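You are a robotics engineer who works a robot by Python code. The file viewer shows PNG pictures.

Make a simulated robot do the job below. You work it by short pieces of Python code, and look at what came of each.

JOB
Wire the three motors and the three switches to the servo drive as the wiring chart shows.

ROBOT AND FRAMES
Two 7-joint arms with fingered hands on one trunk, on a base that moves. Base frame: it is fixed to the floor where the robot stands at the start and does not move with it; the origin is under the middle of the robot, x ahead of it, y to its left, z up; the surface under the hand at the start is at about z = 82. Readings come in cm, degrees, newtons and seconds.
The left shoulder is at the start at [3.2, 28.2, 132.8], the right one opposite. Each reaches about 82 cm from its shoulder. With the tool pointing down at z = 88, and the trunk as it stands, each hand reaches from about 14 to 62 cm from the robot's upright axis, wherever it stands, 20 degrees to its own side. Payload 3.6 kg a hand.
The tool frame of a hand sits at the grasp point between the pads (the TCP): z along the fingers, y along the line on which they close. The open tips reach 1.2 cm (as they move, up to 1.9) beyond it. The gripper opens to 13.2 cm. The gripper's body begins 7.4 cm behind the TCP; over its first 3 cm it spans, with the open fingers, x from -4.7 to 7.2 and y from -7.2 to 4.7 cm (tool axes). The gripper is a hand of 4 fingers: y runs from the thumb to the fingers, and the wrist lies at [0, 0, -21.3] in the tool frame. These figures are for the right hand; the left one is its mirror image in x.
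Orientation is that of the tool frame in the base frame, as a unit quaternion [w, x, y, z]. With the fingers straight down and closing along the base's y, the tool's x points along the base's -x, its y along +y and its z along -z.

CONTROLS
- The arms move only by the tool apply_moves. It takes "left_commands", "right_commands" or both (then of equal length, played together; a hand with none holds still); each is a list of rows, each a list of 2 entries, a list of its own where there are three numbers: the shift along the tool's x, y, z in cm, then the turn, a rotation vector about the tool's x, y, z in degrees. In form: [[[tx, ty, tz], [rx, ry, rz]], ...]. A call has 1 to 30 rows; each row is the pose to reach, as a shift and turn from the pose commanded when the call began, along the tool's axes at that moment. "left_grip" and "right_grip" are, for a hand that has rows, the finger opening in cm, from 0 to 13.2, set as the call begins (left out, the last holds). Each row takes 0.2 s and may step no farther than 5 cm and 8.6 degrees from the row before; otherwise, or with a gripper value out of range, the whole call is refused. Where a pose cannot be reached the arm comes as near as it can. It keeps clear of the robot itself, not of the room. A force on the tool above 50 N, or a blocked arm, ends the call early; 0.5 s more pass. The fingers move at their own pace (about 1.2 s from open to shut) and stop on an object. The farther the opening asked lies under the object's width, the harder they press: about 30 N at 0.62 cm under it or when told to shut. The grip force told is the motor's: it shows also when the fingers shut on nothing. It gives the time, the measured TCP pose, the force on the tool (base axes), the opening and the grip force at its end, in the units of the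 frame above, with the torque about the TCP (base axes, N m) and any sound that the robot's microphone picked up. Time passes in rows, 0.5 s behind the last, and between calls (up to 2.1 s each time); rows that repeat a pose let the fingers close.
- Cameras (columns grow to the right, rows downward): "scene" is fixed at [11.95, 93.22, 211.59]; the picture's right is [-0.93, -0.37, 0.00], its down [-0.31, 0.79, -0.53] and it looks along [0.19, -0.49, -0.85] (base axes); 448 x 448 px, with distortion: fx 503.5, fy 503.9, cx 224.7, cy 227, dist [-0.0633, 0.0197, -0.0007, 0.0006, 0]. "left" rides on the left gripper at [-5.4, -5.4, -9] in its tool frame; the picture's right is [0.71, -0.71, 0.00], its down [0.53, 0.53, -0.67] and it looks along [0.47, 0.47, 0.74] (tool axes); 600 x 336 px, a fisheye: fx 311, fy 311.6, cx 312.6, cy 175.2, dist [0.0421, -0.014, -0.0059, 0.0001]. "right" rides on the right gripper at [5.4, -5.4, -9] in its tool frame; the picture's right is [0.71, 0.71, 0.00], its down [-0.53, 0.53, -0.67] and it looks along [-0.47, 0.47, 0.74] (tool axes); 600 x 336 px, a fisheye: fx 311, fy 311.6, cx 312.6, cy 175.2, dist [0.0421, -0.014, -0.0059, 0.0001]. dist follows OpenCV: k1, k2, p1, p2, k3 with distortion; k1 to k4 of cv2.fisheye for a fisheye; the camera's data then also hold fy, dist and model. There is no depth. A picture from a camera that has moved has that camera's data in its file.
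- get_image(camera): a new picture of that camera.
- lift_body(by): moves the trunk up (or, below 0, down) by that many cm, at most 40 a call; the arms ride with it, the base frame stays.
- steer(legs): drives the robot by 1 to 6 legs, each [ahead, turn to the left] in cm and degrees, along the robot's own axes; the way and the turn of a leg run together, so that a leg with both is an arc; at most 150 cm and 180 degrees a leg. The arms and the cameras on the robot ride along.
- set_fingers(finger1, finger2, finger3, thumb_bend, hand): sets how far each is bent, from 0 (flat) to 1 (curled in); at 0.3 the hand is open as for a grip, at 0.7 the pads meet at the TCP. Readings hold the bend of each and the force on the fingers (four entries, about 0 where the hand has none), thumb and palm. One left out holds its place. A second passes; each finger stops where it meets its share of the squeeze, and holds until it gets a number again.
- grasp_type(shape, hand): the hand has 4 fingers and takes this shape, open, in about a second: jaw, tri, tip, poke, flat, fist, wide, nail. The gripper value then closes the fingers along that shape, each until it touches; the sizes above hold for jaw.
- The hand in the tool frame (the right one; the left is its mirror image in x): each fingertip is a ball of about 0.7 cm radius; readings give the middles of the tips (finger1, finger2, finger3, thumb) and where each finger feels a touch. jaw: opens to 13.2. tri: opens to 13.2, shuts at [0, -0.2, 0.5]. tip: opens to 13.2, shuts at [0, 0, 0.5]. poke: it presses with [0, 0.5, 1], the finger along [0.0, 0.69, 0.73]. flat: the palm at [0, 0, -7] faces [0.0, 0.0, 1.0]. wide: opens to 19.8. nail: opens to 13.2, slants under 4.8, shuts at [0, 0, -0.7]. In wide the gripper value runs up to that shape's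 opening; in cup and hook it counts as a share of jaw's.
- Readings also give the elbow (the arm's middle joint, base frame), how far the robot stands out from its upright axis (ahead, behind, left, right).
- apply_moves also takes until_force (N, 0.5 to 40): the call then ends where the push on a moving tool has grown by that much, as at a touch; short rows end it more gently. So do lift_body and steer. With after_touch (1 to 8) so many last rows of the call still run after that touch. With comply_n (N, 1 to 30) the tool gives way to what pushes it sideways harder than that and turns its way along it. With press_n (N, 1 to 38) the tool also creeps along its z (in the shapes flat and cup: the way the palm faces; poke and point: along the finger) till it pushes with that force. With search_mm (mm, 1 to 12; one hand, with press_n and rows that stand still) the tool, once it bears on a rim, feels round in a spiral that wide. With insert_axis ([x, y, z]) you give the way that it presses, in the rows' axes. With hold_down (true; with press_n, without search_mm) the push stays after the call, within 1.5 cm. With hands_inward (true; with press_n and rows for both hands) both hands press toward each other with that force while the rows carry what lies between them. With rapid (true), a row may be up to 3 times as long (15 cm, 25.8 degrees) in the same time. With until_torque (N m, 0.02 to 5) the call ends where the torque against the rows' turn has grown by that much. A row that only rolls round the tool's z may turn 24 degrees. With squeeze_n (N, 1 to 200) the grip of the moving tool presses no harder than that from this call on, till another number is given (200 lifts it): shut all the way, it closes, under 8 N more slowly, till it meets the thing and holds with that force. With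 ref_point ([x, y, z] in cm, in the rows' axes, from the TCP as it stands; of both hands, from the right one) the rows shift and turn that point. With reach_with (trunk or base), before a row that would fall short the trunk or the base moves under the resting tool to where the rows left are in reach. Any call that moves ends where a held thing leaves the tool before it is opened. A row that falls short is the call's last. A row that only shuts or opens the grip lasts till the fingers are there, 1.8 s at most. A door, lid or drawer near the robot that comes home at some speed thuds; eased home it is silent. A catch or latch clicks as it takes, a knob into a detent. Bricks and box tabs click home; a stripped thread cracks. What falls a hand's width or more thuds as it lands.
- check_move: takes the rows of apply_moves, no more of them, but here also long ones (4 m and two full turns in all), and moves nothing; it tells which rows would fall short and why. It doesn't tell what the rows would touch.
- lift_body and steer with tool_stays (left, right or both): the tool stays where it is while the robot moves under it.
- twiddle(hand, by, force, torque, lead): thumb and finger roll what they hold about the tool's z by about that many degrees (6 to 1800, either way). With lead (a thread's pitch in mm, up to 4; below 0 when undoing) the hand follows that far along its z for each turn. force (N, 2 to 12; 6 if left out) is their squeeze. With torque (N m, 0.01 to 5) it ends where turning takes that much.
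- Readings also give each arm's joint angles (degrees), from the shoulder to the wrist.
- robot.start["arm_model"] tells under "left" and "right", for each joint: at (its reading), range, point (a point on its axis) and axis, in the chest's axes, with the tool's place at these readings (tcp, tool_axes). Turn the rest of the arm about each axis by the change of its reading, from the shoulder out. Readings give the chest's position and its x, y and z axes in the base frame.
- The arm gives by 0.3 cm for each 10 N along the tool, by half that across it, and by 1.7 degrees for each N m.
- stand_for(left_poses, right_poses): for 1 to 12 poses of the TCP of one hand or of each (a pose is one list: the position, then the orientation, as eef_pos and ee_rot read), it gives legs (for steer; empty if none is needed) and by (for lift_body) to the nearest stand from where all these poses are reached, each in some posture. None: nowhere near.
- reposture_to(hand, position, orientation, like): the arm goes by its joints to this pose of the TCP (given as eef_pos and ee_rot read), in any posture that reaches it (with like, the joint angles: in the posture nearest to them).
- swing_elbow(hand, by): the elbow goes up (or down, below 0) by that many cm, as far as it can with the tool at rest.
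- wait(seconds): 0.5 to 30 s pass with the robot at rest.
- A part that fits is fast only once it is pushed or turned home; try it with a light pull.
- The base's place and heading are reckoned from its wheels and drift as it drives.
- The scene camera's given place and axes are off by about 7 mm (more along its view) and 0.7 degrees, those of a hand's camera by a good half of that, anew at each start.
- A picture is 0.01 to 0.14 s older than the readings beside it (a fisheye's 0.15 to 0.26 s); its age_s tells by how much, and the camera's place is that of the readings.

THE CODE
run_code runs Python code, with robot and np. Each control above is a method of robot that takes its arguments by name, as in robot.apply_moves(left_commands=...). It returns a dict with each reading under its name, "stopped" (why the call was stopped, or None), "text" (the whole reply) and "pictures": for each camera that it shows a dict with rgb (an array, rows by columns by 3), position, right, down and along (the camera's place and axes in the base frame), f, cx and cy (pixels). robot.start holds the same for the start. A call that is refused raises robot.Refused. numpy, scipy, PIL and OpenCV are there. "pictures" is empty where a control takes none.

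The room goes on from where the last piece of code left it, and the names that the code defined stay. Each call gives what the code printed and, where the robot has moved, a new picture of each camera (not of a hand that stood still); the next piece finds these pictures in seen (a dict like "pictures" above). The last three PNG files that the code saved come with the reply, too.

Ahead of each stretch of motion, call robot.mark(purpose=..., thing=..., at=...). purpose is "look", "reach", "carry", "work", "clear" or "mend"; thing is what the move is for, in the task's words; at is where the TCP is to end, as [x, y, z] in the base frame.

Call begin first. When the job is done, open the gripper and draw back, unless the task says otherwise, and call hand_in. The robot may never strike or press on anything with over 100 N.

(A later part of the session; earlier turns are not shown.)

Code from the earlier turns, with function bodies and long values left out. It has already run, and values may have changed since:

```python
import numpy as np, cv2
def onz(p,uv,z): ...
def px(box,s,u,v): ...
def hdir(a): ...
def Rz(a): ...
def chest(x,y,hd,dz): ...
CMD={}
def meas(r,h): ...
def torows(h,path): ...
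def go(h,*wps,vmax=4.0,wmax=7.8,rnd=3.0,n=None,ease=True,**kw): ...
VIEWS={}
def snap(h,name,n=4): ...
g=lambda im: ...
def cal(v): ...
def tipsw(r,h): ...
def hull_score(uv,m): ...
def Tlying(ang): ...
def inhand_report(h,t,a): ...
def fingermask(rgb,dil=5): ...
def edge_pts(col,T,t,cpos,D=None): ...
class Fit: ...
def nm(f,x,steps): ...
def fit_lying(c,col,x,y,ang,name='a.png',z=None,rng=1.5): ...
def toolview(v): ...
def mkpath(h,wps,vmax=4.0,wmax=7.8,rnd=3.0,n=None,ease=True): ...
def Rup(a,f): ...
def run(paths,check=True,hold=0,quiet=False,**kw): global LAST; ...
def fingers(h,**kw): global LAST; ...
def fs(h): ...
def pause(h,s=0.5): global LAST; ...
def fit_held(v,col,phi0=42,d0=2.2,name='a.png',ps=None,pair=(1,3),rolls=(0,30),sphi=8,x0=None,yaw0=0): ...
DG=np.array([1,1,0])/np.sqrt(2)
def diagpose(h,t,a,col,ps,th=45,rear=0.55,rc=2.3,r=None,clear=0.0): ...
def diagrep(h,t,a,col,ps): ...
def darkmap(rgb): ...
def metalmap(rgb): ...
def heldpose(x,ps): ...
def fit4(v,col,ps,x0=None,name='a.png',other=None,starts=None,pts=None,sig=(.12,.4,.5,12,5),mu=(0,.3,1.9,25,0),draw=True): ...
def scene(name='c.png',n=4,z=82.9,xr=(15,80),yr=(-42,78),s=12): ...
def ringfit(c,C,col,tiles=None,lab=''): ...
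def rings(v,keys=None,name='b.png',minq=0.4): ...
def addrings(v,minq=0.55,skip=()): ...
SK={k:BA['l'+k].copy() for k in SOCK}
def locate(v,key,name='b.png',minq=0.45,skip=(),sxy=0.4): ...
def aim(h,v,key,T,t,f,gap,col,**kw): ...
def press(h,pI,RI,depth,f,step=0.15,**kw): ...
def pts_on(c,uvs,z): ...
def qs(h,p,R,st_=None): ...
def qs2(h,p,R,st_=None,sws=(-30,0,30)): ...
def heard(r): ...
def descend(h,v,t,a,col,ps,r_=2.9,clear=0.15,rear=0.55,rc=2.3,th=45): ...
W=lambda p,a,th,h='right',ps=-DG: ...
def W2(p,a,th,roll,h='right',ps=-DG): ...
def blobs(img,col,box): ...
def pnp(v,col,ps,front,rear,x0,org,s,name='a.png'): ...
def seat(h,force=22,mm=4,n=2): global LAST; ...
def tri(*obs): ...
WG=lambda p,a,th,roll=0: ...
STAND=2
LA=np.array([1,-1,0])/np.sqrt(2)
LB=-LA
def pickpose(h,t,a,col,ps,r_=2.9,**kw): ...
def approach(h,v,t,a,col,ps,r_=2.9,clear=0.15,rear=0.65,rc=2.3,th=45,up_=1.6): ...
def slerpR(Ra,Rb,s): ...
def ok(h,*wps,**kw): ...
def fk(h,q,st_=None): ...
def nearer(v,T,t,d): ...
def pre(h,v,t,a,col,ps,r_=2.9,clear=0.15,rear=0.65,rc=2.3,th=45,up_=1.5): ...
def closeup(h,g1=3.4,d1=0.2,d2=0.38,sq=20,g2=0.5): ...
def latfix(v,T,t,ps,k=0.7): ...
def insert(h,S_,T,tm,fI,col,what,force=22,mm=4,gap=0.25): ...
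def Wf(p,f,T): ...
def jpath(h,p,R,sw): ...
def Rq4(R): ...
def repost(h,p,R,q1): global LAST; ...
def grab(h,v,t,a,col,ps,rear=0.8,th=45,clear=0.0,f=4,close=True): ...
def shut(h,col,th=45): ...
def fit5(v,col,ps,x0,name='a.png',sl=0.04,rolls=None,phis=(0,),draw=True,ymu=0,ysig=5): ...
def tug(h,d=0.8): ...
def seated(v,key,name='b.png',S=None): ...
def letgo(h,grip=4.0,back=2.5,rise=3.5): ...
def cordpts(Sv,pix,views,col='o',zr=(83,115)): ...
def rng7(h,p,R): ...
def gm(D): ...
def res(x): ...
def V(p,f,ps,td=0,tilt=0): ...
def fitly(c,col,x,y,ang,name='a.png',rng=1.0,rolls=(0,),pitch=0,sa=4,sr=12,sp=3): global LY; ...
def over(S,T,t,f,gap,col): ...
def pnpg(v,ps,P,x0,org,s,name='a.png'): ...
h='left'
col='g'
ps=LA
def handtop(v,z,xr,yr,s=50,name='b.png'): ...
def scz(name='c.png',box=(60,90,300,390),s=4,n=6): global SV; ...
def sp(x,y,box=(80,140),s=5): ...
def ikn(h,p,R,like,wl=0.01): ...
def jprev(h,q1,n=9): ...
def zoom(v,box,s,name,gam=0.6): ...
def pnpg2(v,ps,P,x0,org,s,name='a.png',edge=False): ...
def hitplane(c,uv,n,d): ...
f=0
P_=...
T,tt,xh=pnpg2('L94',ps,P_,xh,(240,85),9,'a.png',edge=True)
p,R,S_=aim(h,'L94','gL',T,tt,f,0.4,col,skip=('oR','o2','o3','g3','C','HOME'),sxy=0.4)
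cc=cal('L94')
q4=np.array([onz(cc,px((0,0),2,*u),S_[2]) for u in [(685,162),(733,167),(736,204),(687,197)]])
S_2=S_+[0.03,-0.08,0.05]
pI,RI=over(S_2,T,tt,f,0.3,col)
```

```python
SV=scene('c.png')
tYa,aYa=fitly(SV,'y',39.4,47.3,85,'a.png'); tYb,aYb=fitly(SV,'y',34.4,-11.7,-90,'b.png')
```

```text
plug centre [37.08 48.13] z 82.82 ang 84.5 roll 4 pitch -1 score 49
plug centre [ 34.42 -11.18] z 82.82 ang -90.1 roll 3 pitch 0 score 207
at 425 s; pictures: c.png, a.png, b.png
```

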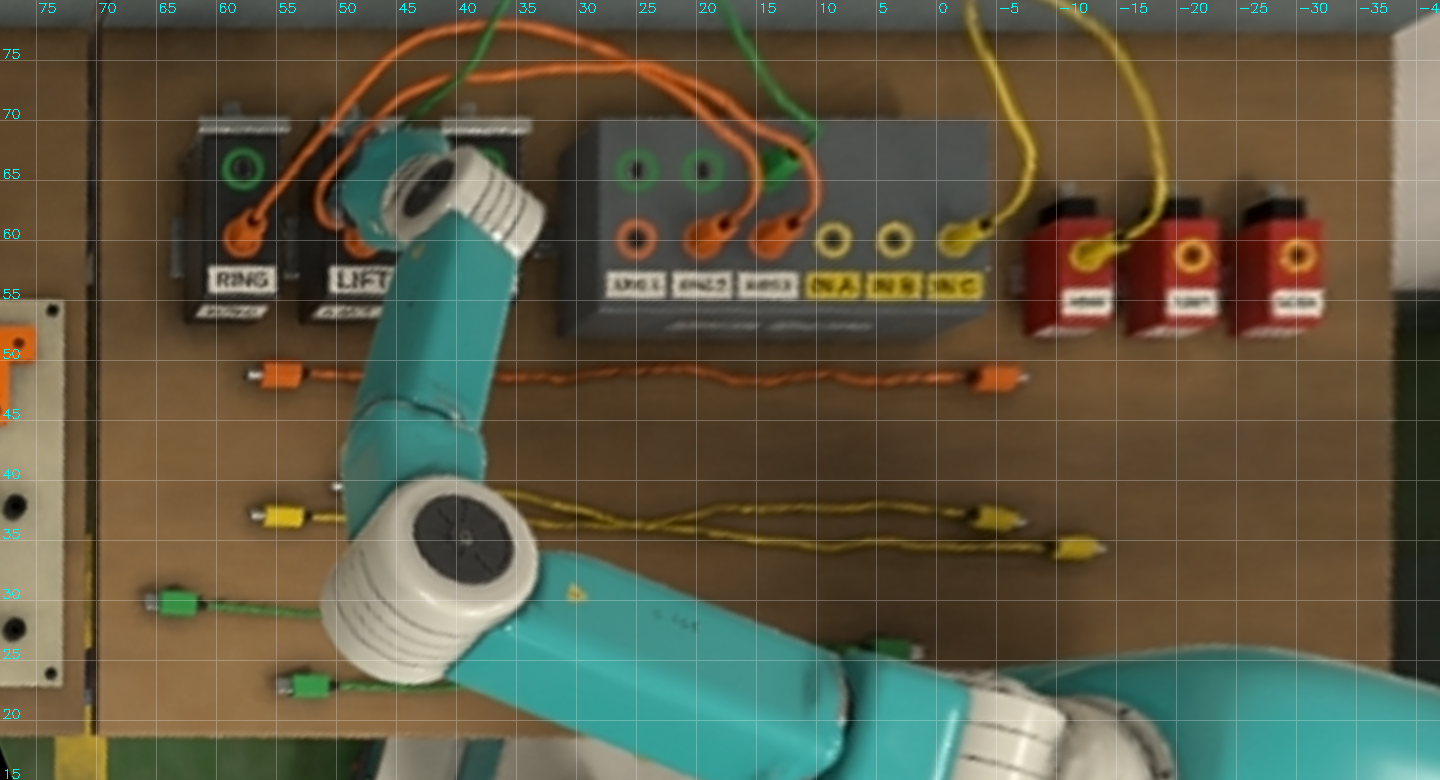

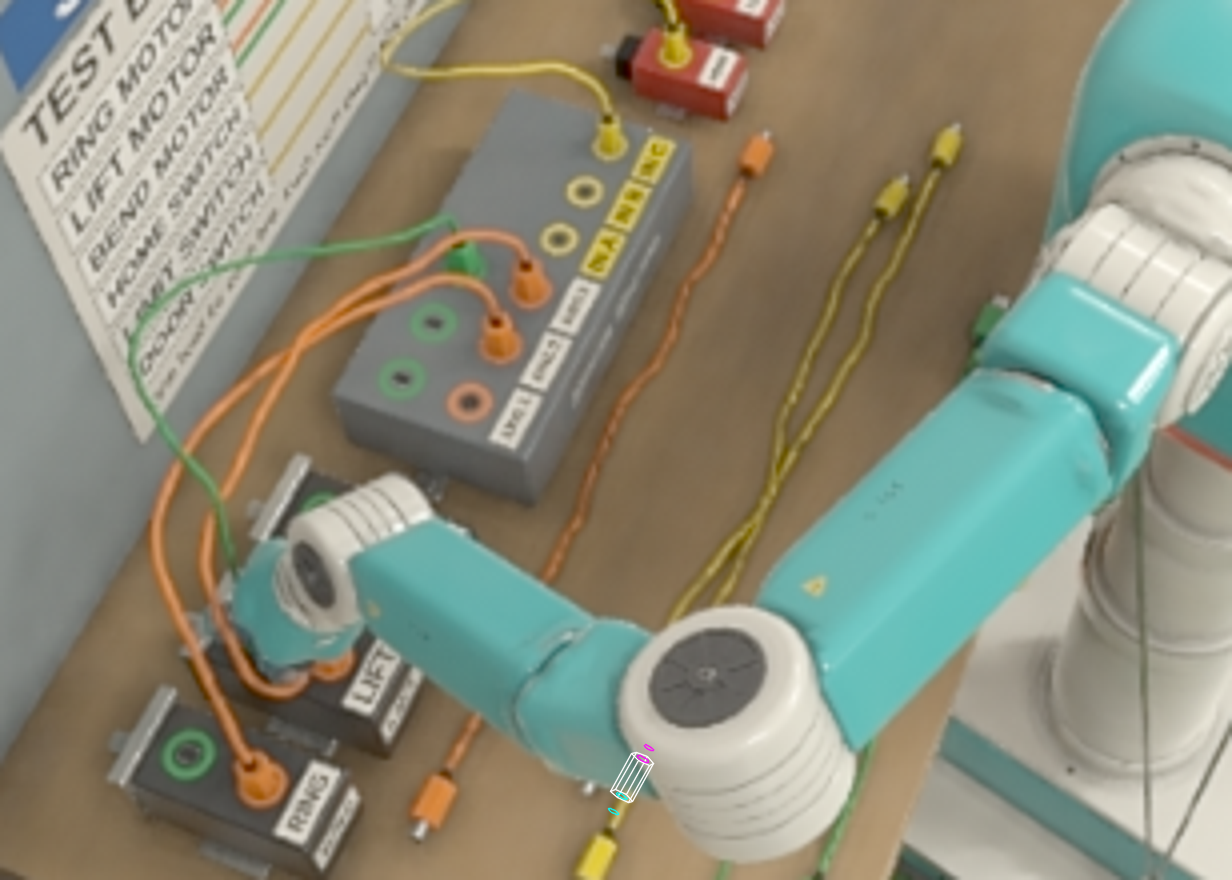

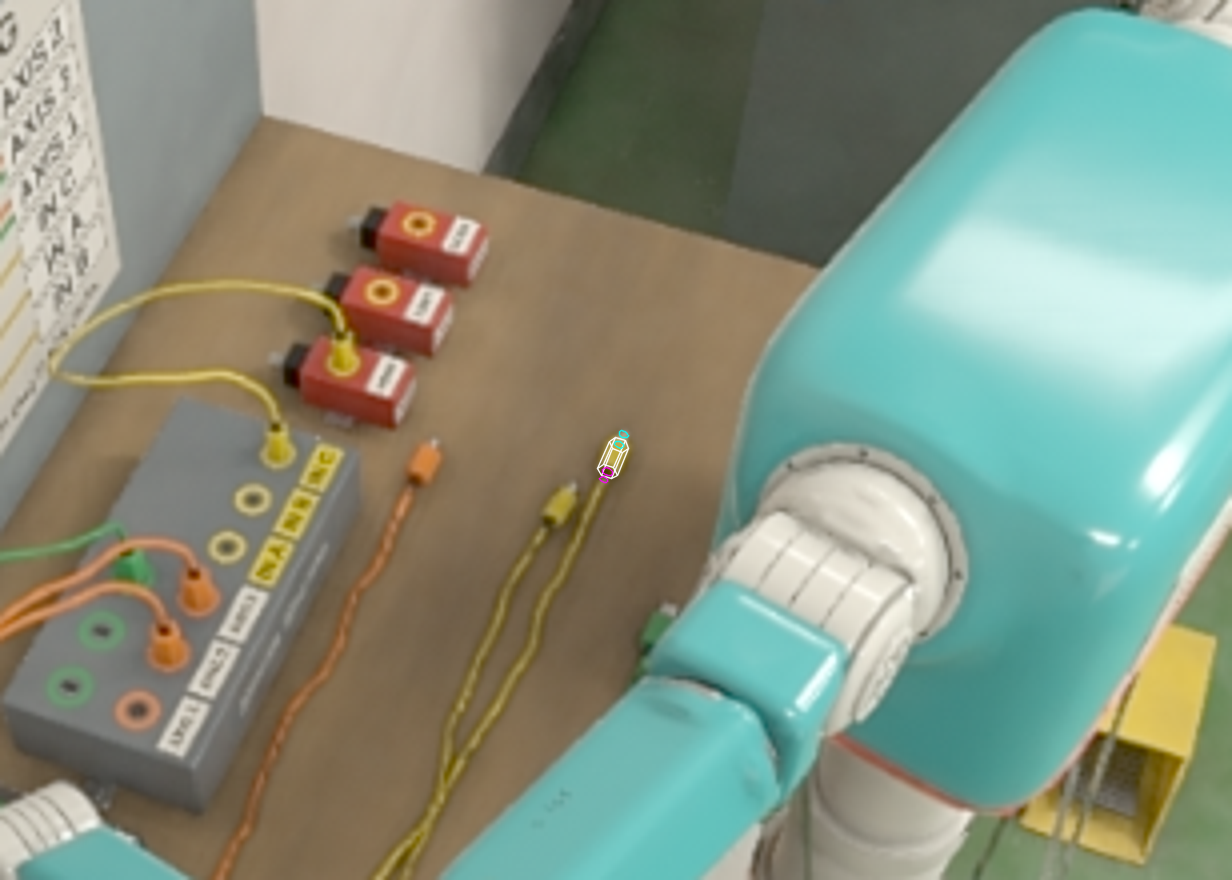

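```python
def both(wl,wr,vmax=3.5,wmax=7.5,rnd=2.5):
    a=mkpath('left',wl,vmax,wmax,rnd); b=mkpath('right',wr,vmax,wmax,rnd); n=max(len(a),len(b))
    return {'left':mkpath('left',wl,vmax,wmax,rnd,n),'right':mkpath('right',wr,vmax,wmax,rnd,n)}
def ok2(P):
    n=len(P['left']); k=int(np.ceil(n/29))
    return robot.check_move(**{hh+'_commands':torows(hh,P[hh][::k]+[P[hh][-1]]) for hh in P})['text'].split('\n')[0][:200]
col='y'; psL=LA; psR=-DG
tYa=np.array([39.4,47.3,82.8])+1.5*hdir(85); aYa=85
tcL,RL=diagpose('left',tYa,aYa,col,psL,r=2.65,clear=0.1,rc=2.0,rear=0.8); hovL=tcL-4.5*RL[:,2]+[0,0,0.8]
tcR,RR_=diagpose('right',tYb+[0.4,0.3,0],aYb,col,psR,r=2.65,clear=0.1,rc=2.0,rear=0.8,th=47); hovR=tcR-4.5*RR_[:,2]+[0,0,0.8]
print(hovL,hovR,rng7('left',hovL,RL),rng7('right',hovR,RR_))
p,R=CMD['left']
wl=[(p+[-0.3,0,1.2],R),(p+[-1.0,-0.3,4.6],R),(p+[-2,-5.5,6.5],R),V((50,43,98),-30,psL,10,15),V((42,43,94),-80,psL,80,28),(hovL,RL)]
wr=[V((35,-28,100),75,psR,0,0),V((35,-12,93),88,psR,-90,32),(hovR,RR_)]
P=both(wl,wr); print(len(P['left']),ok2(P))
Tn,tn=heldpose([0,0.9,1.9,3.0,0,0],psL); Tr,tr=heldpose([0,0.9,1.9,3.0,0,0],psR)
for ff in (-20,-10,0,10): print('B',ff,rng7('left',*over(SK['B'],Tn,tn,ff,0,'y')))
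for ff in (20,35,55): print('DOOR',ff,rng7('right',*over(SK['DOOR'],Tr,tr,ff,0,'y')),'LIMIT',rng7('right',*over(SK['LIMIT'],Tr,tr,ff,0,'y')))
```

```text
[39.10567896 43.93589507 88.52053391] [34.8269974  -7.3415954  88.44042648] d28 sw 20..50 j7 36..53 d52 sw 20..50 j7 39..42
20 right hand would fall short: row 18, 19, 20, 21 (row 18: the arm would meet the robot's body; short by 1.0 cm and 2.0 degrees; the last pose is in reach with the trunk moved by -35.0 cm; with reach_wi
B -20 d36 sw -40..60 j7 94..167
B -10 d37 sw -40..50 j7 105..164
B 0 d38 sw -40..40 j7 115..165
B 10 d39 sw -40..30 j7 124..168
DOOR 20 d47 sw -40..60 j7 54..87 LIMIT d47 sw -40..70 j7 65..117
DOOR 35 d49 sw -40..50 j7 29..47 LIMIT d49 sw -40..60 j7 44..66
DOOR 55 d52 sw -40..40 j7 -10..9 LIMIT d51 sw -40..70 j7 -37..23
at 425 s; pictures: scene
```

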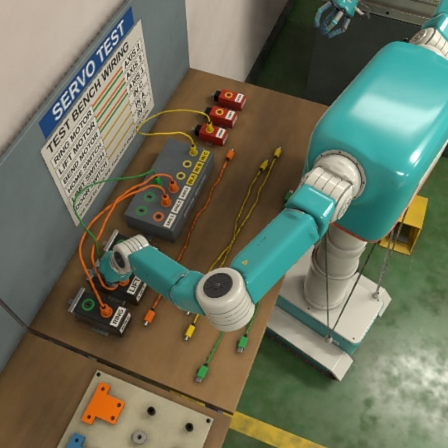

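```python
for ps_ in (-DG,DG):
  for th_ in (47,51,55):
    for da in (0,-8,-15):
        tc_,R_=diagpose('right',tYb+[0.4,0.3,0],aYb+da,col,ps_,r=2.65,clear=0.1,rc=2.0,rear=0.8,th=th_); hv=tc_-4.5*R_[:,2]+[0,0,0.8]
        hv2=tc_-2.0*R_[:,2]+[0,0,2.5]
        if ps_[0]==(-DG)[0]: w_=[V((36,-28,100),75,ps_,0,0),V((37,-13,93),85,ps_,-90,25)]
        else: w_=[V((36,-28,100),160,-DG,0,0),V((37,-13,93),85,ps_,-90,25)]
        print(ps_.round(1),th_,da,'|',ok('right',*w_,(hv2,R_),(tc_,R_))[:110])
```

```text
[-0.7 -0.7 -0. ] 47 0 | right hand would fall short: row 14, 15, 16, 17, 18 (row 14: the arm would meet the robot's body; short by 1.1
[-0.7 -0.7 -0. ] 47 -8 | right hand would fall short: row 14, 15, 16, 17, 18 (row 14: the arm would meet the robot's body; short by 0.9
[-0.7 -0.7 -0. ] 47 -15 | right hand would fall short: row 14, 15, 16, 17, 18 (row 14: the arm would meet the robot's body; short by 0.8
[-0.7 -0.7 -0. ] 51 0 | right hand would fall short: row 15, 16, 17, 18, 19 (row 15: the arm would meet the robot's body; short by 1.7
[-0.7 -0.7 -0. ] 51 -8 | right hand would fall short: row 15, 16, 17, 18, 19 (row 15: the arm would meet the robot's body; short by 1.7
[-0.7 -0.7 -0. ] 51 -15 | right hand would fall short: row 15, 16, 17, 18, 19 (row 15: the arm would meet the robot's body; short by 1.7
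[-0.7 -0.7 -0. ] 55 0 | right hand would fall short: row 14, 15, 16, 17, 18, 19 (row 14: the arm would meet the robot's body; short by
[-0.7 -0.7 -0. ] 55 -8 | right hand would fall short: row 14, 15, 16, 17, 18, 19 (row 14: the arm would meet the robot's body; short by
[-0.7 -0.7 -0. ] 55 -15 | right hand would fall short: row 14, 15, 16, 17, 18, 19 (row 14: the arm would meet the robot's body; short by
[0.7 0.7 0. ] 47 0 | right hand would fall short: row 13, 14, 15, 16, 17, 18, 19 (row 13: the arm would meet the robot's body; shor
[0.7 0.7 0. ] 47 -8 | right hand would fall short: row 13, 14, 15, 16, 17, 18, 19 (row 13: the arm would meet the robot's body; shor
[0.7 0.7 0. ] 47 -15 | right hand would fall short: row 13, 14, 15, 16, 17, 18, 19 (row 13: the arm would meet the robot's body; shor
[0.7 0.7 0. ] 51 0 | right hand would fall short: row 13, 14, 15, 16, 17, 18, 19 (row 13: the arm would meet the robot's body; shor
[0.7 0.7 0. ] 51 -8 | right hand would fall short: row 13, 14, 15, 16, 17, 18, 19 (row 13: the arm would meet the robot's body; shor
[0.7 0.7 0. ] 51 -15 | right hand would fall short: row 13, 14, 15, 16, 17, 18, 19 (row 13: the arm would meet the robot's body; shor
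[0.7 0.7 0. ] 55 0 | right hand would fall short: row 13, 14, 15, 16, 17, 18, 19 (row 13: the arm would meet the robot's body; shor
[0.7 0.7 0. ] 55 -8 | right hand would fall short: row 13, 14, 15, 16, 17, 18, 19 (row 13: the arm would meet the robot's body; shor
[0.7 0.7 0. ] 55 -15 | right hand would fall short: row 13, 14, 15, 16, 17, 18, 19 (row 13: the arm would meet the robot's body; shor
at 425 s; pictures: scene
```

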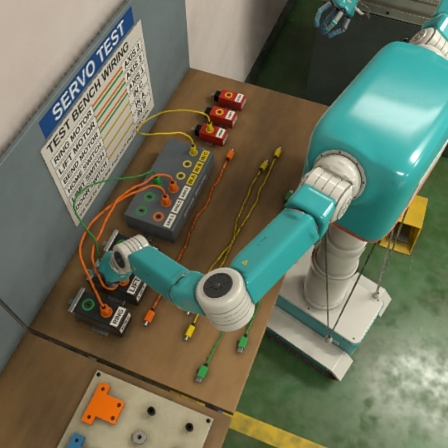

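```python
def pz(p,R): return [float(x) for x in p]+Rq4(R)
def pk(hh,x,y,a,col,ps_,th=45): return diagpose(hh,np.array([x,y,82.8])+1.5*hdir(a),a,col,ps_,r=2.65,clear=0.1,rc=2.0,rear=0.8,th=th)
Rp=[pk('right',34.8,-10.9,-90,'y',-DG),pk('right',37.3,-4.6,-95,'y',-DG),over(SK['DOOR'],Tr,tr,35,-1,'y'),over(SK['LIMIT'],Tr,tr,35,-1,'y')]
Tb,tb=heldpose([0,0.9,1.9,3.0,0,0],LB)
Lp=[pk('left',39.4,47.3,85,'y',LB),pk('left',37,54.3,88,'y',LB),over(SK['A'],Tb,tb,0,-1,'y'),over(SK['B'],Tb,tb,0,-1,'y')]
print(robot.stand_for(left_poses=[pz(*x) for x in Lp],right_poses=[pz(*x) for x in Rp])['text'])
print(robot.stand_for(right_poses=[pz(*x) for x in Rp[:1]])['text'])
Lg=[pk('left',29.9,63,85,'g',LB),pk('left',23,52,90,'g',LB),over(SK['gR'],Tb,tb,90,-1,'g'),over(SK['gB'],Tb,tb,90,-1,'g'),over(SK['g1'],Tb,tb,90,-1,'g'),over(SK['g2'],Tb,tb,90,-1,'g')]
print(robot.stand_for(left_poses=[pz(*x) for x in Lg])['text'])
print(robot.stand_for(left_poses=[pz(*x) for x in Lg+Lp],right_poses=[pz(*x) for x in Rp])['text'])
```

```text
legs: [[0.0, -90.0], [-7.5, 0.0], [0.0, 90.0]]
by: -10.0
legs: []
by: -10.0
legs: [[0.0, -15.0]]
by: 0.0
legs: [[0.0, -90.0], [-15.0, 0.0], [0.0, 90.0]]
by: 0.0
at 425 s; pictures: scene
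```

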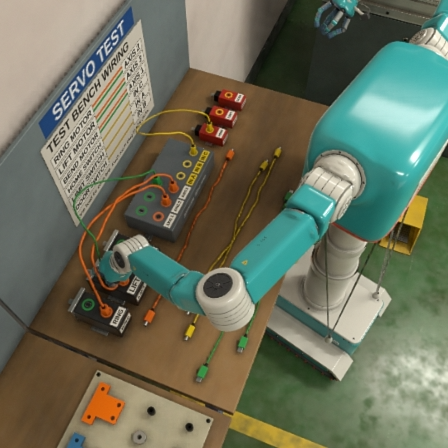

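```python
def sf(hh,*ps_): return robot.stand_for(**{hh+'_poses':[pz(*x) for x in ps_]})['text'].replace('\n',' ')
for nme,x in zip(['Y3b','Y2b','DOOR','LIMIT'],Rp): print('R',nme,sf('right',x),rng7('right',*x))
print('R all',sf('right',*Rp))
for nme,x in zip(['Y3a','Y2a','A','B'],Lp): print('L',nme,sf('left',x),rng7('left',*x))
for nme,x in zip(['G2a','G1a','gR','gB','g1','g2'],Lg): print('L',nme,sf('left',x),rng7('left',*x))
for nme,x in [('G2aLA',pk('left',29.9,63,85,'g',LA)),('G1aLA',pk('left',23,52,90,'g',LA)),('G2b',pk('left',26,3,-90,'g',LB)),('G1b',pk('left',22.5,-7.5,-90,'g',LB)),('Y2bL',pk('left',37,-4.9,-95,'y',LB)),('Y3bL',pk('left',34.4,-11.2,-90,'y',LB)),('O2b',pk('left',48.6,-5,-90,'o',LB))]: print('L',nme,sf('left',x),rng7('left',*x))
```

```text
R Y3b legs: [] by: -10.0 d51 sw 10..60 j7 38..43
R Y2b legs: [[0.0, -90.0], [-7.5, 0.0], [0.0, 90.0]] by: -10.0 d57 -
R DOOR legs: [] by: -10.0 d49 sw -40..50 j7 29..46
R LIMIT legs: [] by: -10.0 d49 sw -40..60 j7 44..66
R all legs: [[0.0, -90.0], [-7.5, 0.0], [0.0, 90.0]] by: -10.0
L Y3a legs: [] by: 0.0 d31 sw 10..50 j7 -160..-132
L Y2a legs: [] by: 0.0 d32 sw -40..60 j7 -165..168
L A legs: [] by: 0.0 d36 sw -40..60 j7 -70..-1
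L B legs: [] by: 0.0 d38 sw -40..70 j7 -65..4
L G2a legs: [] by: 0.0 d32 sw -40..70 j7 -153..162
L G1a legs: [] by: 0.0 d25 -
L gR legs: [[0.0, -90.0], [-7.5, 0.0], [0.0, 90.0]] by: -10.0 d53 sw -40..60 j7 -46..-19
L gB legs: [] by: -10.0 d49 sw -20..60 j7 -11..6
L g1 legs: [[0.0, -15.0]] by: 0.0 d50 sw -10..60 j7 7..15
L g2 legs: [[0.0, -15.0]] by: 0.0 d51 sw -10..60 j7 10..17
L G2aLA legs: [] by: 0.0 d32 sw -40..70 j7 -64..36
L G1aLA legs: [] by: 0.0 d25 -
L G2b legs: [] by: 0.0 d26 sw -40..50 j7 48..159
L G1b legs: [] by: 0.0 d30 sw -40..70 j7 -163..166
L Y2bL legs: [] by: 0.0 d36 sw -40..40 j7 29..152
L Y3bL legs: [] by: 0.0 d37 sw -40..70 j7 -161..157
L O2b legs: [] by: 0.0 d43 sw -40..60 j7 -150..74
at 425 s; pictures: scene
```

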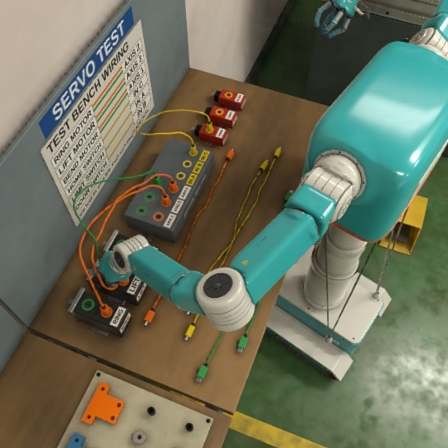

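```python
cb=np.array([5.52,1.55,0])
def em(w,D): return [(cb+Rz(-D)@(np.array(p_)-cb),Rz(-D)@R_) for p_,R_ in w]
for D in (12,16,20):
    for nme,x in zip(['Y3b','Y2b'],Rp[:2]):
        w_=[V((42,-25,100),75,psR,0,0),V(x[0]+[1,0,9],85,psR,-90,25),x]
        print(D,nme,ok('right',*em(w_,D))[:100],rng7('right',*em([x],D)[0]))
    for nme,x in zip(['DOOR','LIMIT'],Rp[2:]): print(D,nme,rng7('right',*em([x],D)[0]))
    for nme,x in zip(['Y3a','Y2a','A','B'],Lp): print(D,'LB',nme,rng7('left',*em([x],D)[0]))
    for nme,x in zip(['Y3a','Y2a','A','B'],[pk('left',39.4,47.3,85,'y',LA),pk('left',37,54.3,88,'y',LA),over(SK['A'],Tn,tn,-10,-1,'y'),over(SK['B'],Tn,tn,-10,-1,'y')]): print(D,'LA',nme,rng7('left',*em([x],D)[0]))
```

```text
12 Y3b every row is in reach d47 sw 10..80 j7 39..56
12 Y2b every row is in reach d54 sw 10..60 j7 40..48
12 DOOR d44 sw -40..60 j7 39..71
12 LIMIT d43 sw -40..60 j7 51..128
12 LB Y3a d35 sw 10..50 j7 -161..-138
12 LB Y2a d35 sw 20..50 j7 -164..-144
12 LB A d41 sw -40..70 j7 -74..-8
12 LB B d43 sw -40..80 j7 -71..-9
12 LA Y3a d35 sw 10..50 j7 19..42
12 LA Y2a d35 sw -10..50 j7 -8..36
12 LA A d40 sw -40..60 j7 95..160
12 LA B d42 sw -40..70 j7 99..165
16 Y3b every row is in reach d46 sw 10..80 j7 42..59
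16 Y2b every row is in reach d52 sw 10..70 j7 39..52
16 DOOR d42 sw -40..50 j7 40..87
16 LIMIT d41 sw -40..60 j7 53..143
16 LB Y3a d37 sw 10..60 j7 -162..-136
16 LB Y2a d37 sw 20..50 j7 -164..-146
16 LB A d43 sw -40..70 j7 -76..-15
16 LB B d45 sw -40..80 j7 -73..-17
16 LA Y3a d37 sw 0..60 j7 10..44
16 LA Y2a d37 sw -10..50 j7 -8..34
16 LA A d42 sw -40..70 j7 93..163
16 LA B d44 sw -40..80 j7 97..165
20 Y3b every row is in reach d45 sw 10..80 j7 44..63
20 Y2b every row is in reach d51 sw 10..80 j7 37..57
20 DOOR d40 sw -40..50 j7 41..100
20 LIMIT d40 sw -40..60 j7 54..152
20 LB Y3a d38 sw 10..60 j7 -164..-140
20 LB Y2a d38 sw -20..60 j7 -165..163
20 LB A d45 sw -40..80 j7 -78..-17
20 LB B d47 sw -40..80 j7 -75..-26
20 LA Y3a d38 sw 0..60 j7 9..40
20 LA Y2a d38 sw -20..60 j7 -17..36
20 LA A d44 sw -40..70 j7 91..155
20 LA B d46 sw -40..80 j7 95..153
at 425 s; pictures: scene
```

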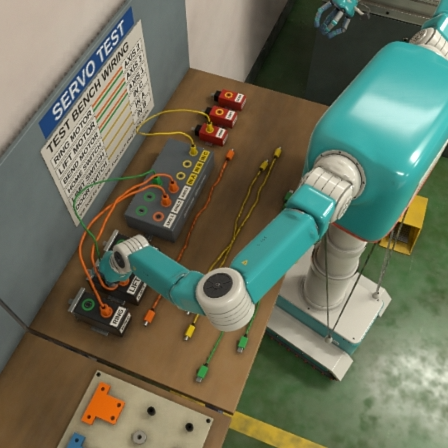

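```python
h='left'; p,R=CMD[h]
robot.mark(purpose='clear',thing='green plug in the LIFT motor',at=[50,35,98])
r=run({h:[(p+[0,0,0.1],R),(p+[0,0,0.2],R)]},left_grip=3.3,quiet=True); fs(h)
wl=[(p+[-0.3,0,1.3],R),(p+[-1.0,-0.3,4.8],R),(p+[-2.5,-5.5,6.3],R),V((50,36,98),-40,LA,20,18)]
print(ok(h,*wl,vmax=2.5,rnd=1.2)); r=go(h,*wl,vmax=2.5,rnd=1.2); fs(h); scz(box=(60,140,240,360),s=4)
```

```text
t 425.5 bend [0.6, 0.6, 0.61, 0.6] ff [0.0, 0.0, 0.0, 0.0, 0.5, 0.0] tips [[-2.3, -0.1, 0.54], [0.02, 2.29, 0.49], [2.08, 0.0, 0.45], [0.02, -2.3, 0.46]] touch [None, None, None, [0.39, -2.29, 1.13]] F [1.0, -3.5, 3.2]
every row is in reach
left at [50.11 35.99 97.64] err [ 0.11 -0.01 -0.36] ang 0.36 F [-0.1, 0.9, 0.4] elbow [27.44, 56.57, 124.94] q [9.9, 96.2, -21.4, 133.1, 67.3, -73.8, 69.6]
t 428.7 bend [0.6, 0.6, 0.6, 0.6] ff [0.1, 0.0, 0.0, 0.0, 0.0, 0.0] tips [[-2.3, -0.1, 0.54], [0.02, 2.29, 0.49], [2.32, 0.06, 0.49], [0.04, -2.27, 0.52]] touch None F [-0.1, 0.9, 0.4]
at 429 s; pictures: scene, left, c.png
```

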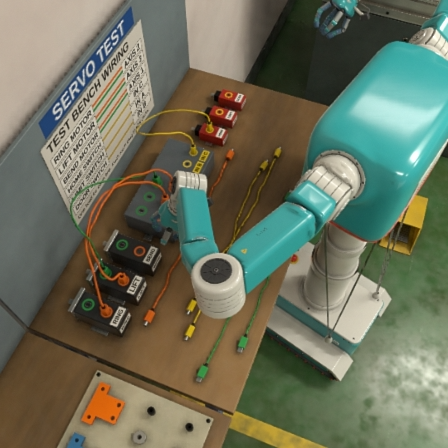

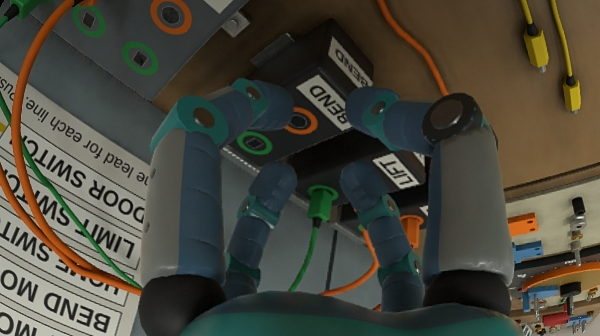

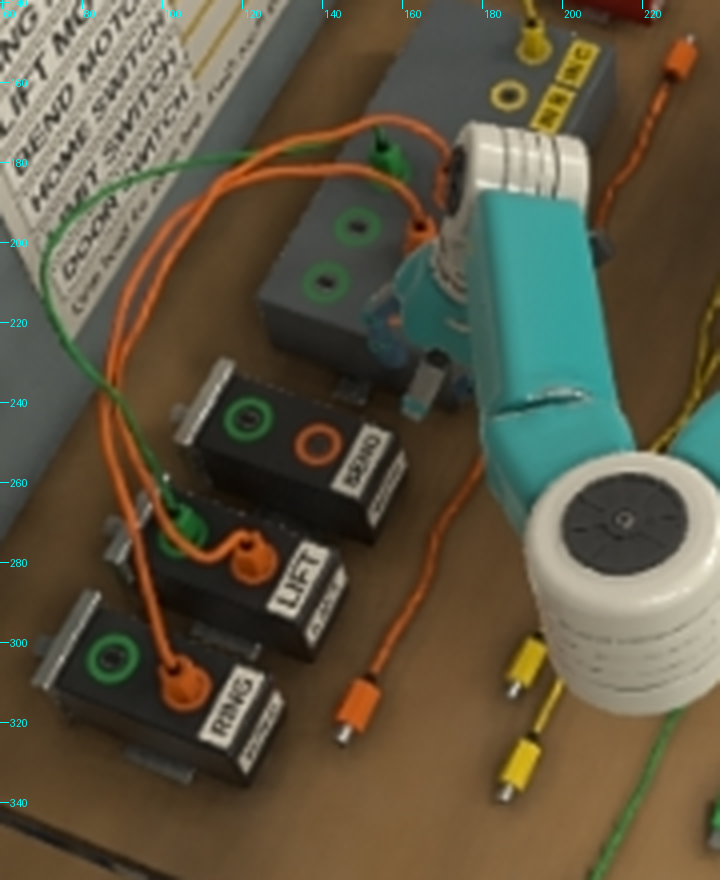

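```python
robot.mark(purpose='reach',thing='both ends of a yellow lead',at=[39.4,47,85])
r=robot.steer(legs=[[0,15]]); LAST=r; print(r['stopped'],r['robot x, y, heading'],r['chest position'],r['t']); heard(r)
for hh in ('left','right'): CMD[hh]=meas(r,hh); print(CMD[hh][0],r[hh+'_joint angles'])
print(STAND)
st=(5.7,1.5,r['robot x, y, heading'][2],-11); print(chest(*st)[0])
snap('left','L97'); snap('right','R85')
```

```text
None [5.39, 0.57, -0.5] [5.95, 0.34, 122.03] 430.6
[39.65 45.48 97.65] [9.9, 96.1, -21.4, 133.1, 67.3, -74.0, 70.2]
[ 44.38 -39.12 105.63] [36.0, 106.1, -51.1, 110.2, 146.9, -48.9, -33.4]
2
[  6.79995812   1.49040081 121.2       ]
at 431 s; pictures: scene, right, left
```

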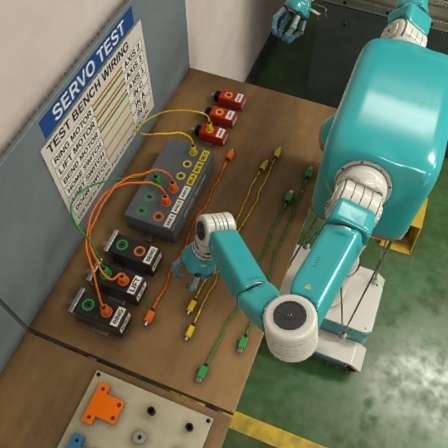

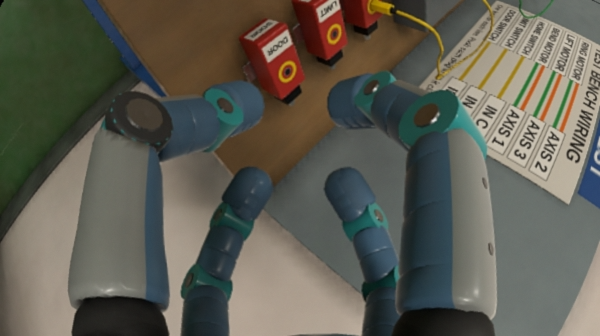

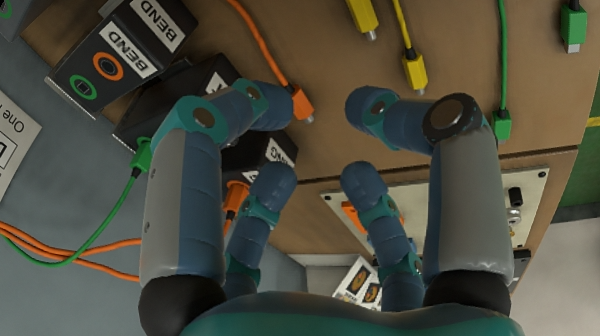

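```python
st=(4.9,0.4,-0.5,-10.2); STAND=3
done=['oR','oL','o2','o3','g3','gL','C','HOME']
print(locate('L97','oB',skip=done,sxy=1.0,name='b.png')-SK['oB']); print(locate('R85','DOOR',skip=done,sxy=1.0,name='c.png')-SK['DOOR'])
tYa,aYa=fitly(cal('L97'),'y',39.4,47.3,85,'a.png'); 
tcL,RL=diagpose('left',tYa,aYa,col,psL,r=2.65,clear=0.1,rc=2.0,rear=0.8); hovL=tcL-4.5*RL[:,2]+[0,0,0.8]
wl=[V((39.6,43.5,92.5),-80,psL,80,32),(hovL,RL)]
wr=[V((39,-24,98),78,psR,0,5),V((35.5,-11,93),88,psR,-90,32),(hovR,RR_)]
P=both(wl,wr); print(len(P['left']),ok2(P))
```

```text
oB off [0.02 0.02 0.  ] r 1.546 1.011 q 0.97
gB off [0.08 0.08 0.  ] r 1.647 1.080 q 0.76
shift [ 0.06  0.03 -0.03] cost 0.2
[ 0.06338085  0.03060119 -0.02800354]
no rings
[0. 0. 0.]
plug centre [39.53 47.43] z 82.80 ang 87.9 roll -3 pitch -1 score 216
15 every row is in reach
at 431 s; pictures: scene, b.png, a.png
```

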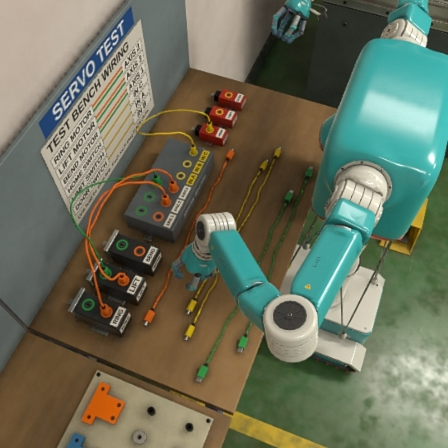

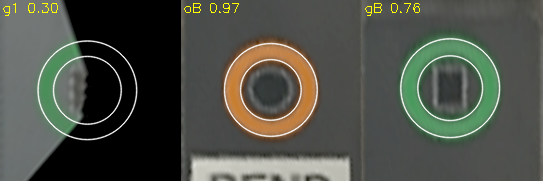

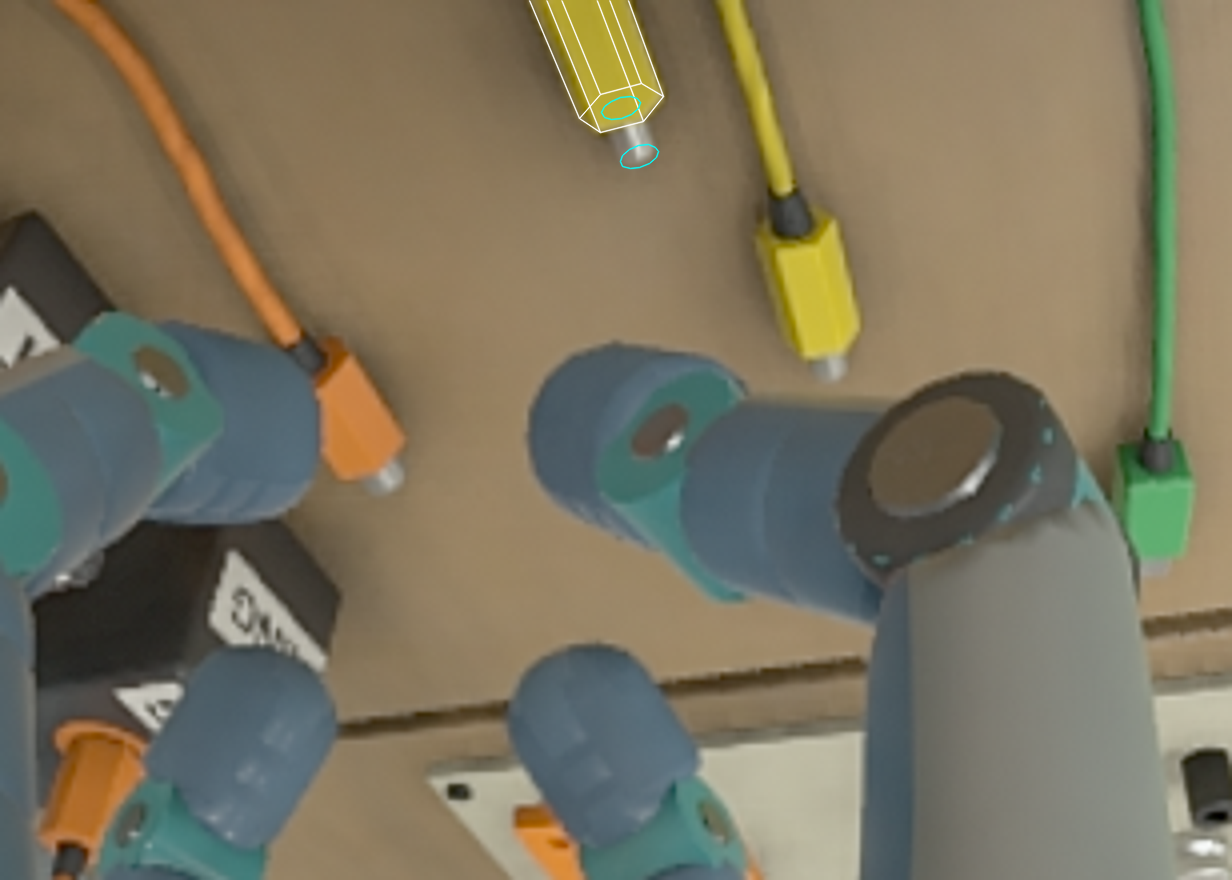

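```python
robot.mark(purpose='reach',thing='both plugs of the yellow lead for DOOR and IN B',at=tcL.round(1).tolist())
r=run(P,left_grip=3.8,right_grip=4.0,hold=1)
snap('left','L98'); snap('right','R86')
tYa,aYa=fitly(cal('L98'),'y',39.5,47.4,88,'a.png'); tYb,aYb=fitly(cal('R86'),'y',34.7,-11,-90,'b.png')
handtop('L98',82.3,(33,44),(36,58),name='c.png')
```

```text
left at [39.44 43.99 88.42] err [ 0.04 -0.06 -0.1 ] ang 0.10 F [-0.7, -1.0, -0.5] elbow [27.39, 52.84, 115.49] q [50.8, 65.6, -81.0, 120.3, 46.4, -110.7, 23.4]
right at [35.01 -7.42 88.23] err [ 0.18 -0.08 -0.21] ang 0.07 F [-0.1, 0.6, -0.3] elbow [38.21, -15.23, 119.64] q [91.6, -1.9, -108.3, 84.5, 99.3, -100.6, 57.6]
plug centre [39.44 47.15] z 82.85 ang 88.5 roll 10 pitch -0 score 233
plug centre [ 34.66 -11.09] z 82.84 ang -91.6 roll -8 pitch -0 score 256
at 434 s; pictures: scene, right, left, a.png, b.png, c.png
```

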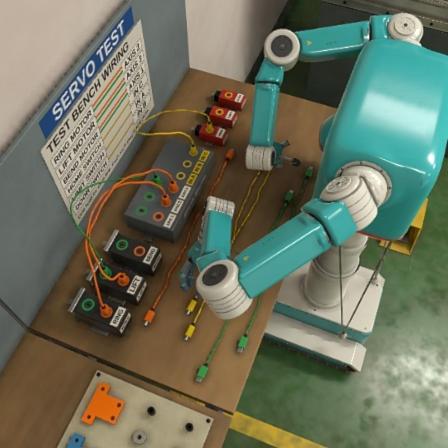

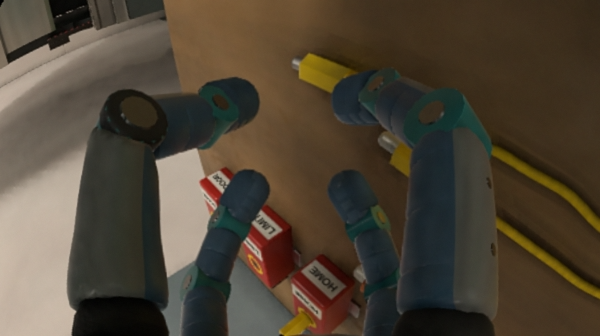

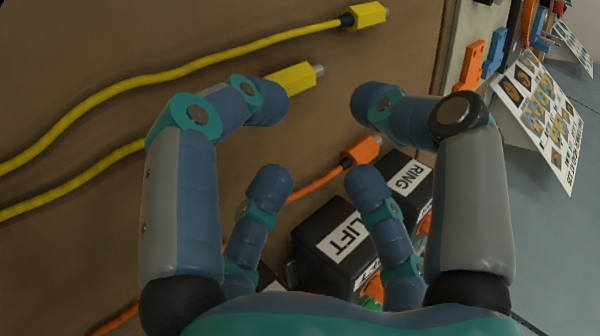

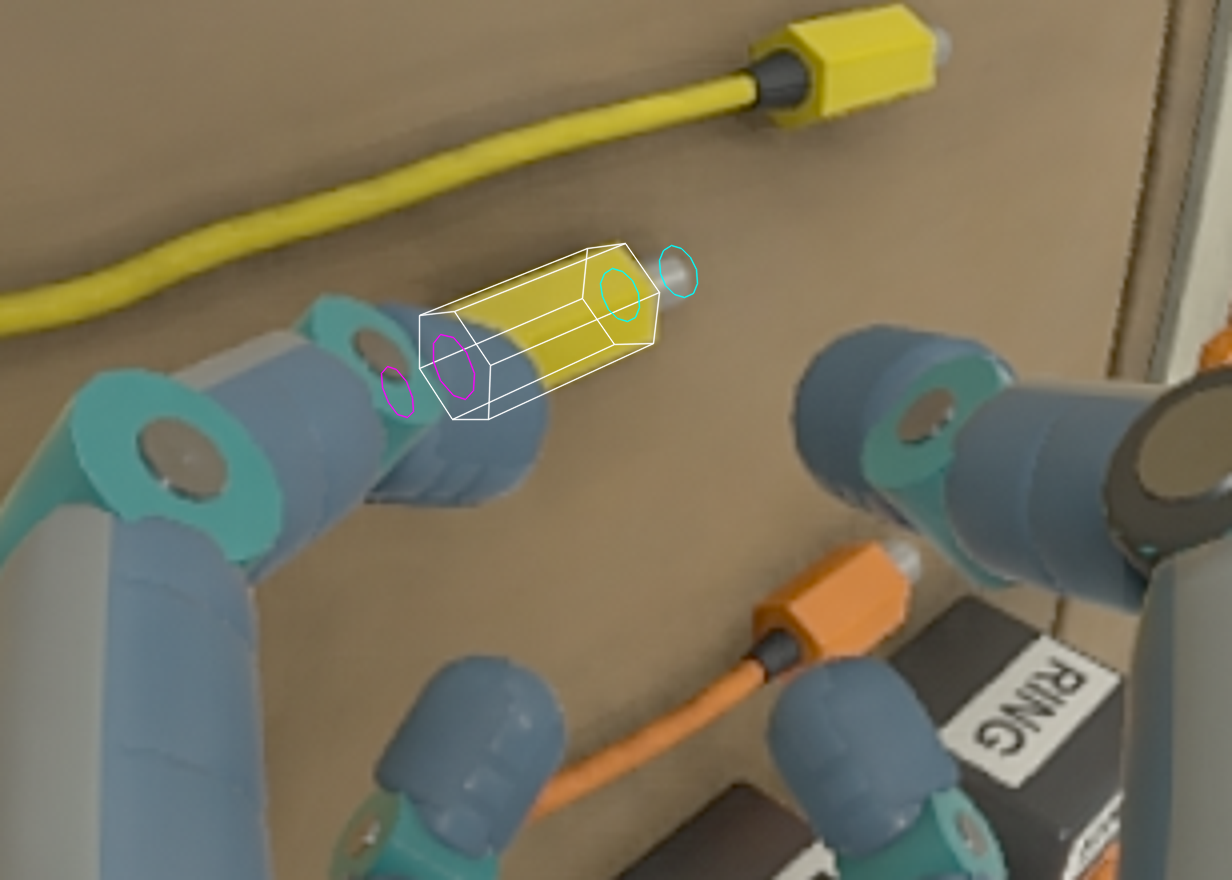

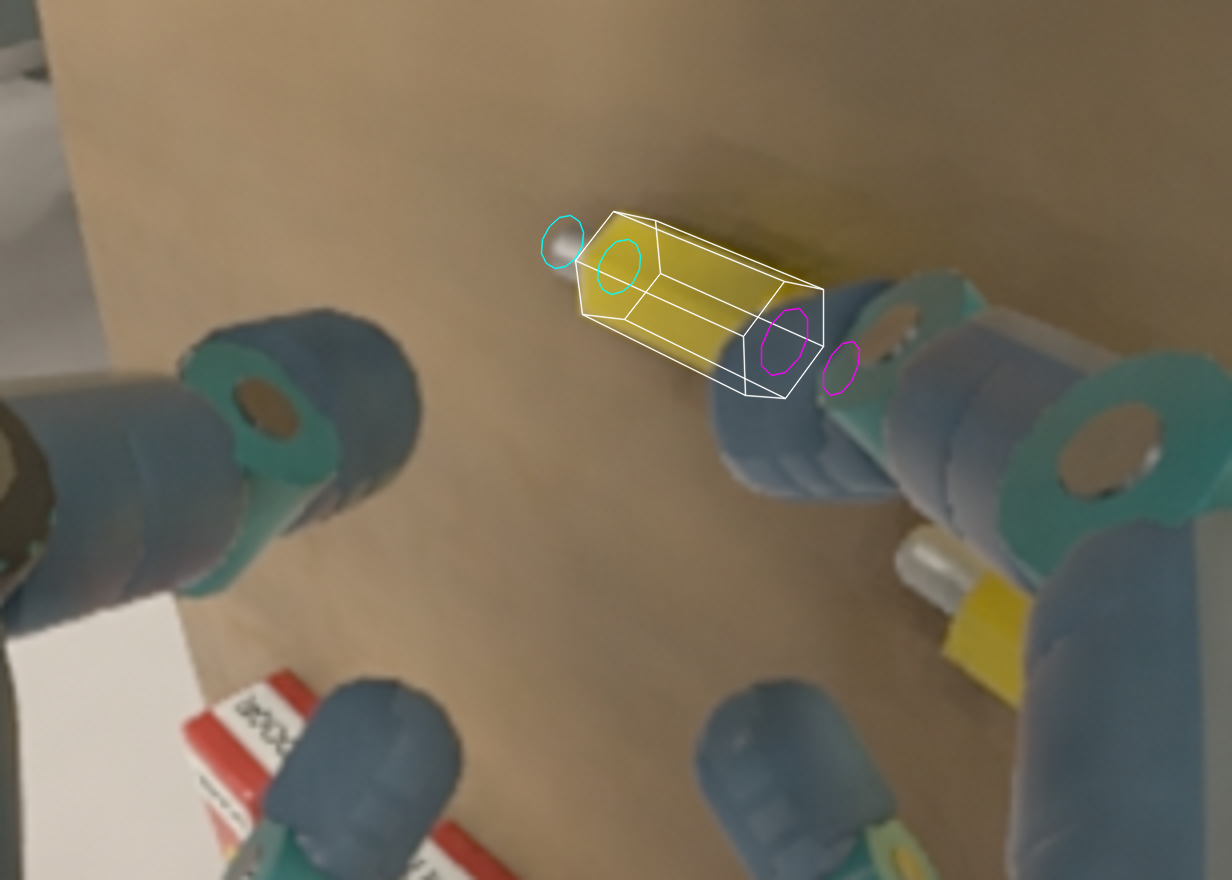

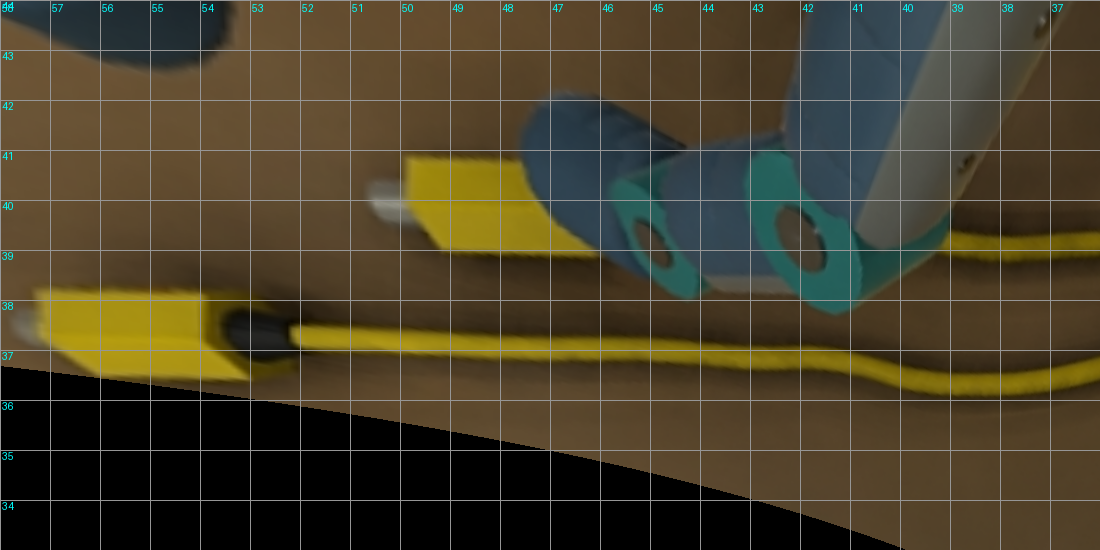

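```python
def grab2(spec,f=4):
    # spec: hand -> (view,t,a,col,ps,th,shift)
    G={}
    for hh,(v,t_,a_,c_,ps_,th_,sh_) in spec.items():
        rc={'o':2.3,'y':2.0,'g':2.1}[c_]; r_=np.mean([np.hypot(*x[:2]) for x in LAST[hh+'_fingertips']])
        off=CMD[hh][0]-VIEWS[v]['pose'][0]; off[2]=0
        tc,R_=diagpose(hh,t_+off+sh_,a_,c_,ps_,r=r_,clear=0.05,rear=0.8,rc=rc,th=th_); G[hh]=(tc,R_,a_)
    W_={hh:[(tc+[0,0,1.6]-0.4*hdir(a_),R_),(tc+[0,0,0.7],R_)] for hh,(tc,R_,a_) in G.items()}
    n=max(len(mkpath(hh,W_[hh],1.8,4,0.6,None,False)) for hh in G)
    run({hh:mkpath(hh,W_[hh],1.8,4,0.6,n,False) for hh in G},quiet=True)
    W_={hh:[(tc,R_)] for hh,(tc,R_,a_) in G.items()}; n=max(len(mkpath(hh,W_[hh],0.45,4)) for hh in G)
    r=run({hh:mkpath(hh,W_[hh],0.45,4,3,n) for hh in G},until_force=f,quiet=True)
    for hh,(v,t_,a_,c_,ps_,th_,sh_) in spec.items():
        print(hh,'tips z',tipsw(r,hh)[:,2].round(2),'F',r[hh+'_contact_force'],r['stopped']); snap(hh,v+'d',2)
        t2,a2=fitly(cal(v+'d'),c_,*(t_-1.5*hdir(a_))[:2],a_,'a.png' if hh=='left' else 'b.png'); diagrep(hh,t2,a2,c_,ps_)
grab2({'left':('L98',tYa,aYa,'y',psL,46,np.array([0.05,0,0])),'right':('R86',tYb,aYb,'y',psR,47,np.zeros(3))})
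```

```text
left tips z [82.9  82.79 85.44 85.45] F [0.0, -1.3, 2.7] None
plug centre [39.47 47.28] z 82.79 ang 87.9 roll 0 pitch -0 score 329
rear tips from rear end 0.65, plug left of middle by 0.03, heading off -0.9
right tips z [82.89 82.89 85.63 85.63] F [0.3, -0.1, 0.6] None
plug centre [ 34.84 -11.68] z 82.80 ang -87.4 roll -3 pitch -3 score 303
rear tips from rear end -0.04, plug left of middle by 0.12, heading off 4.3
at 437 s; pictures: scene, right, left, a.png, b.png
```

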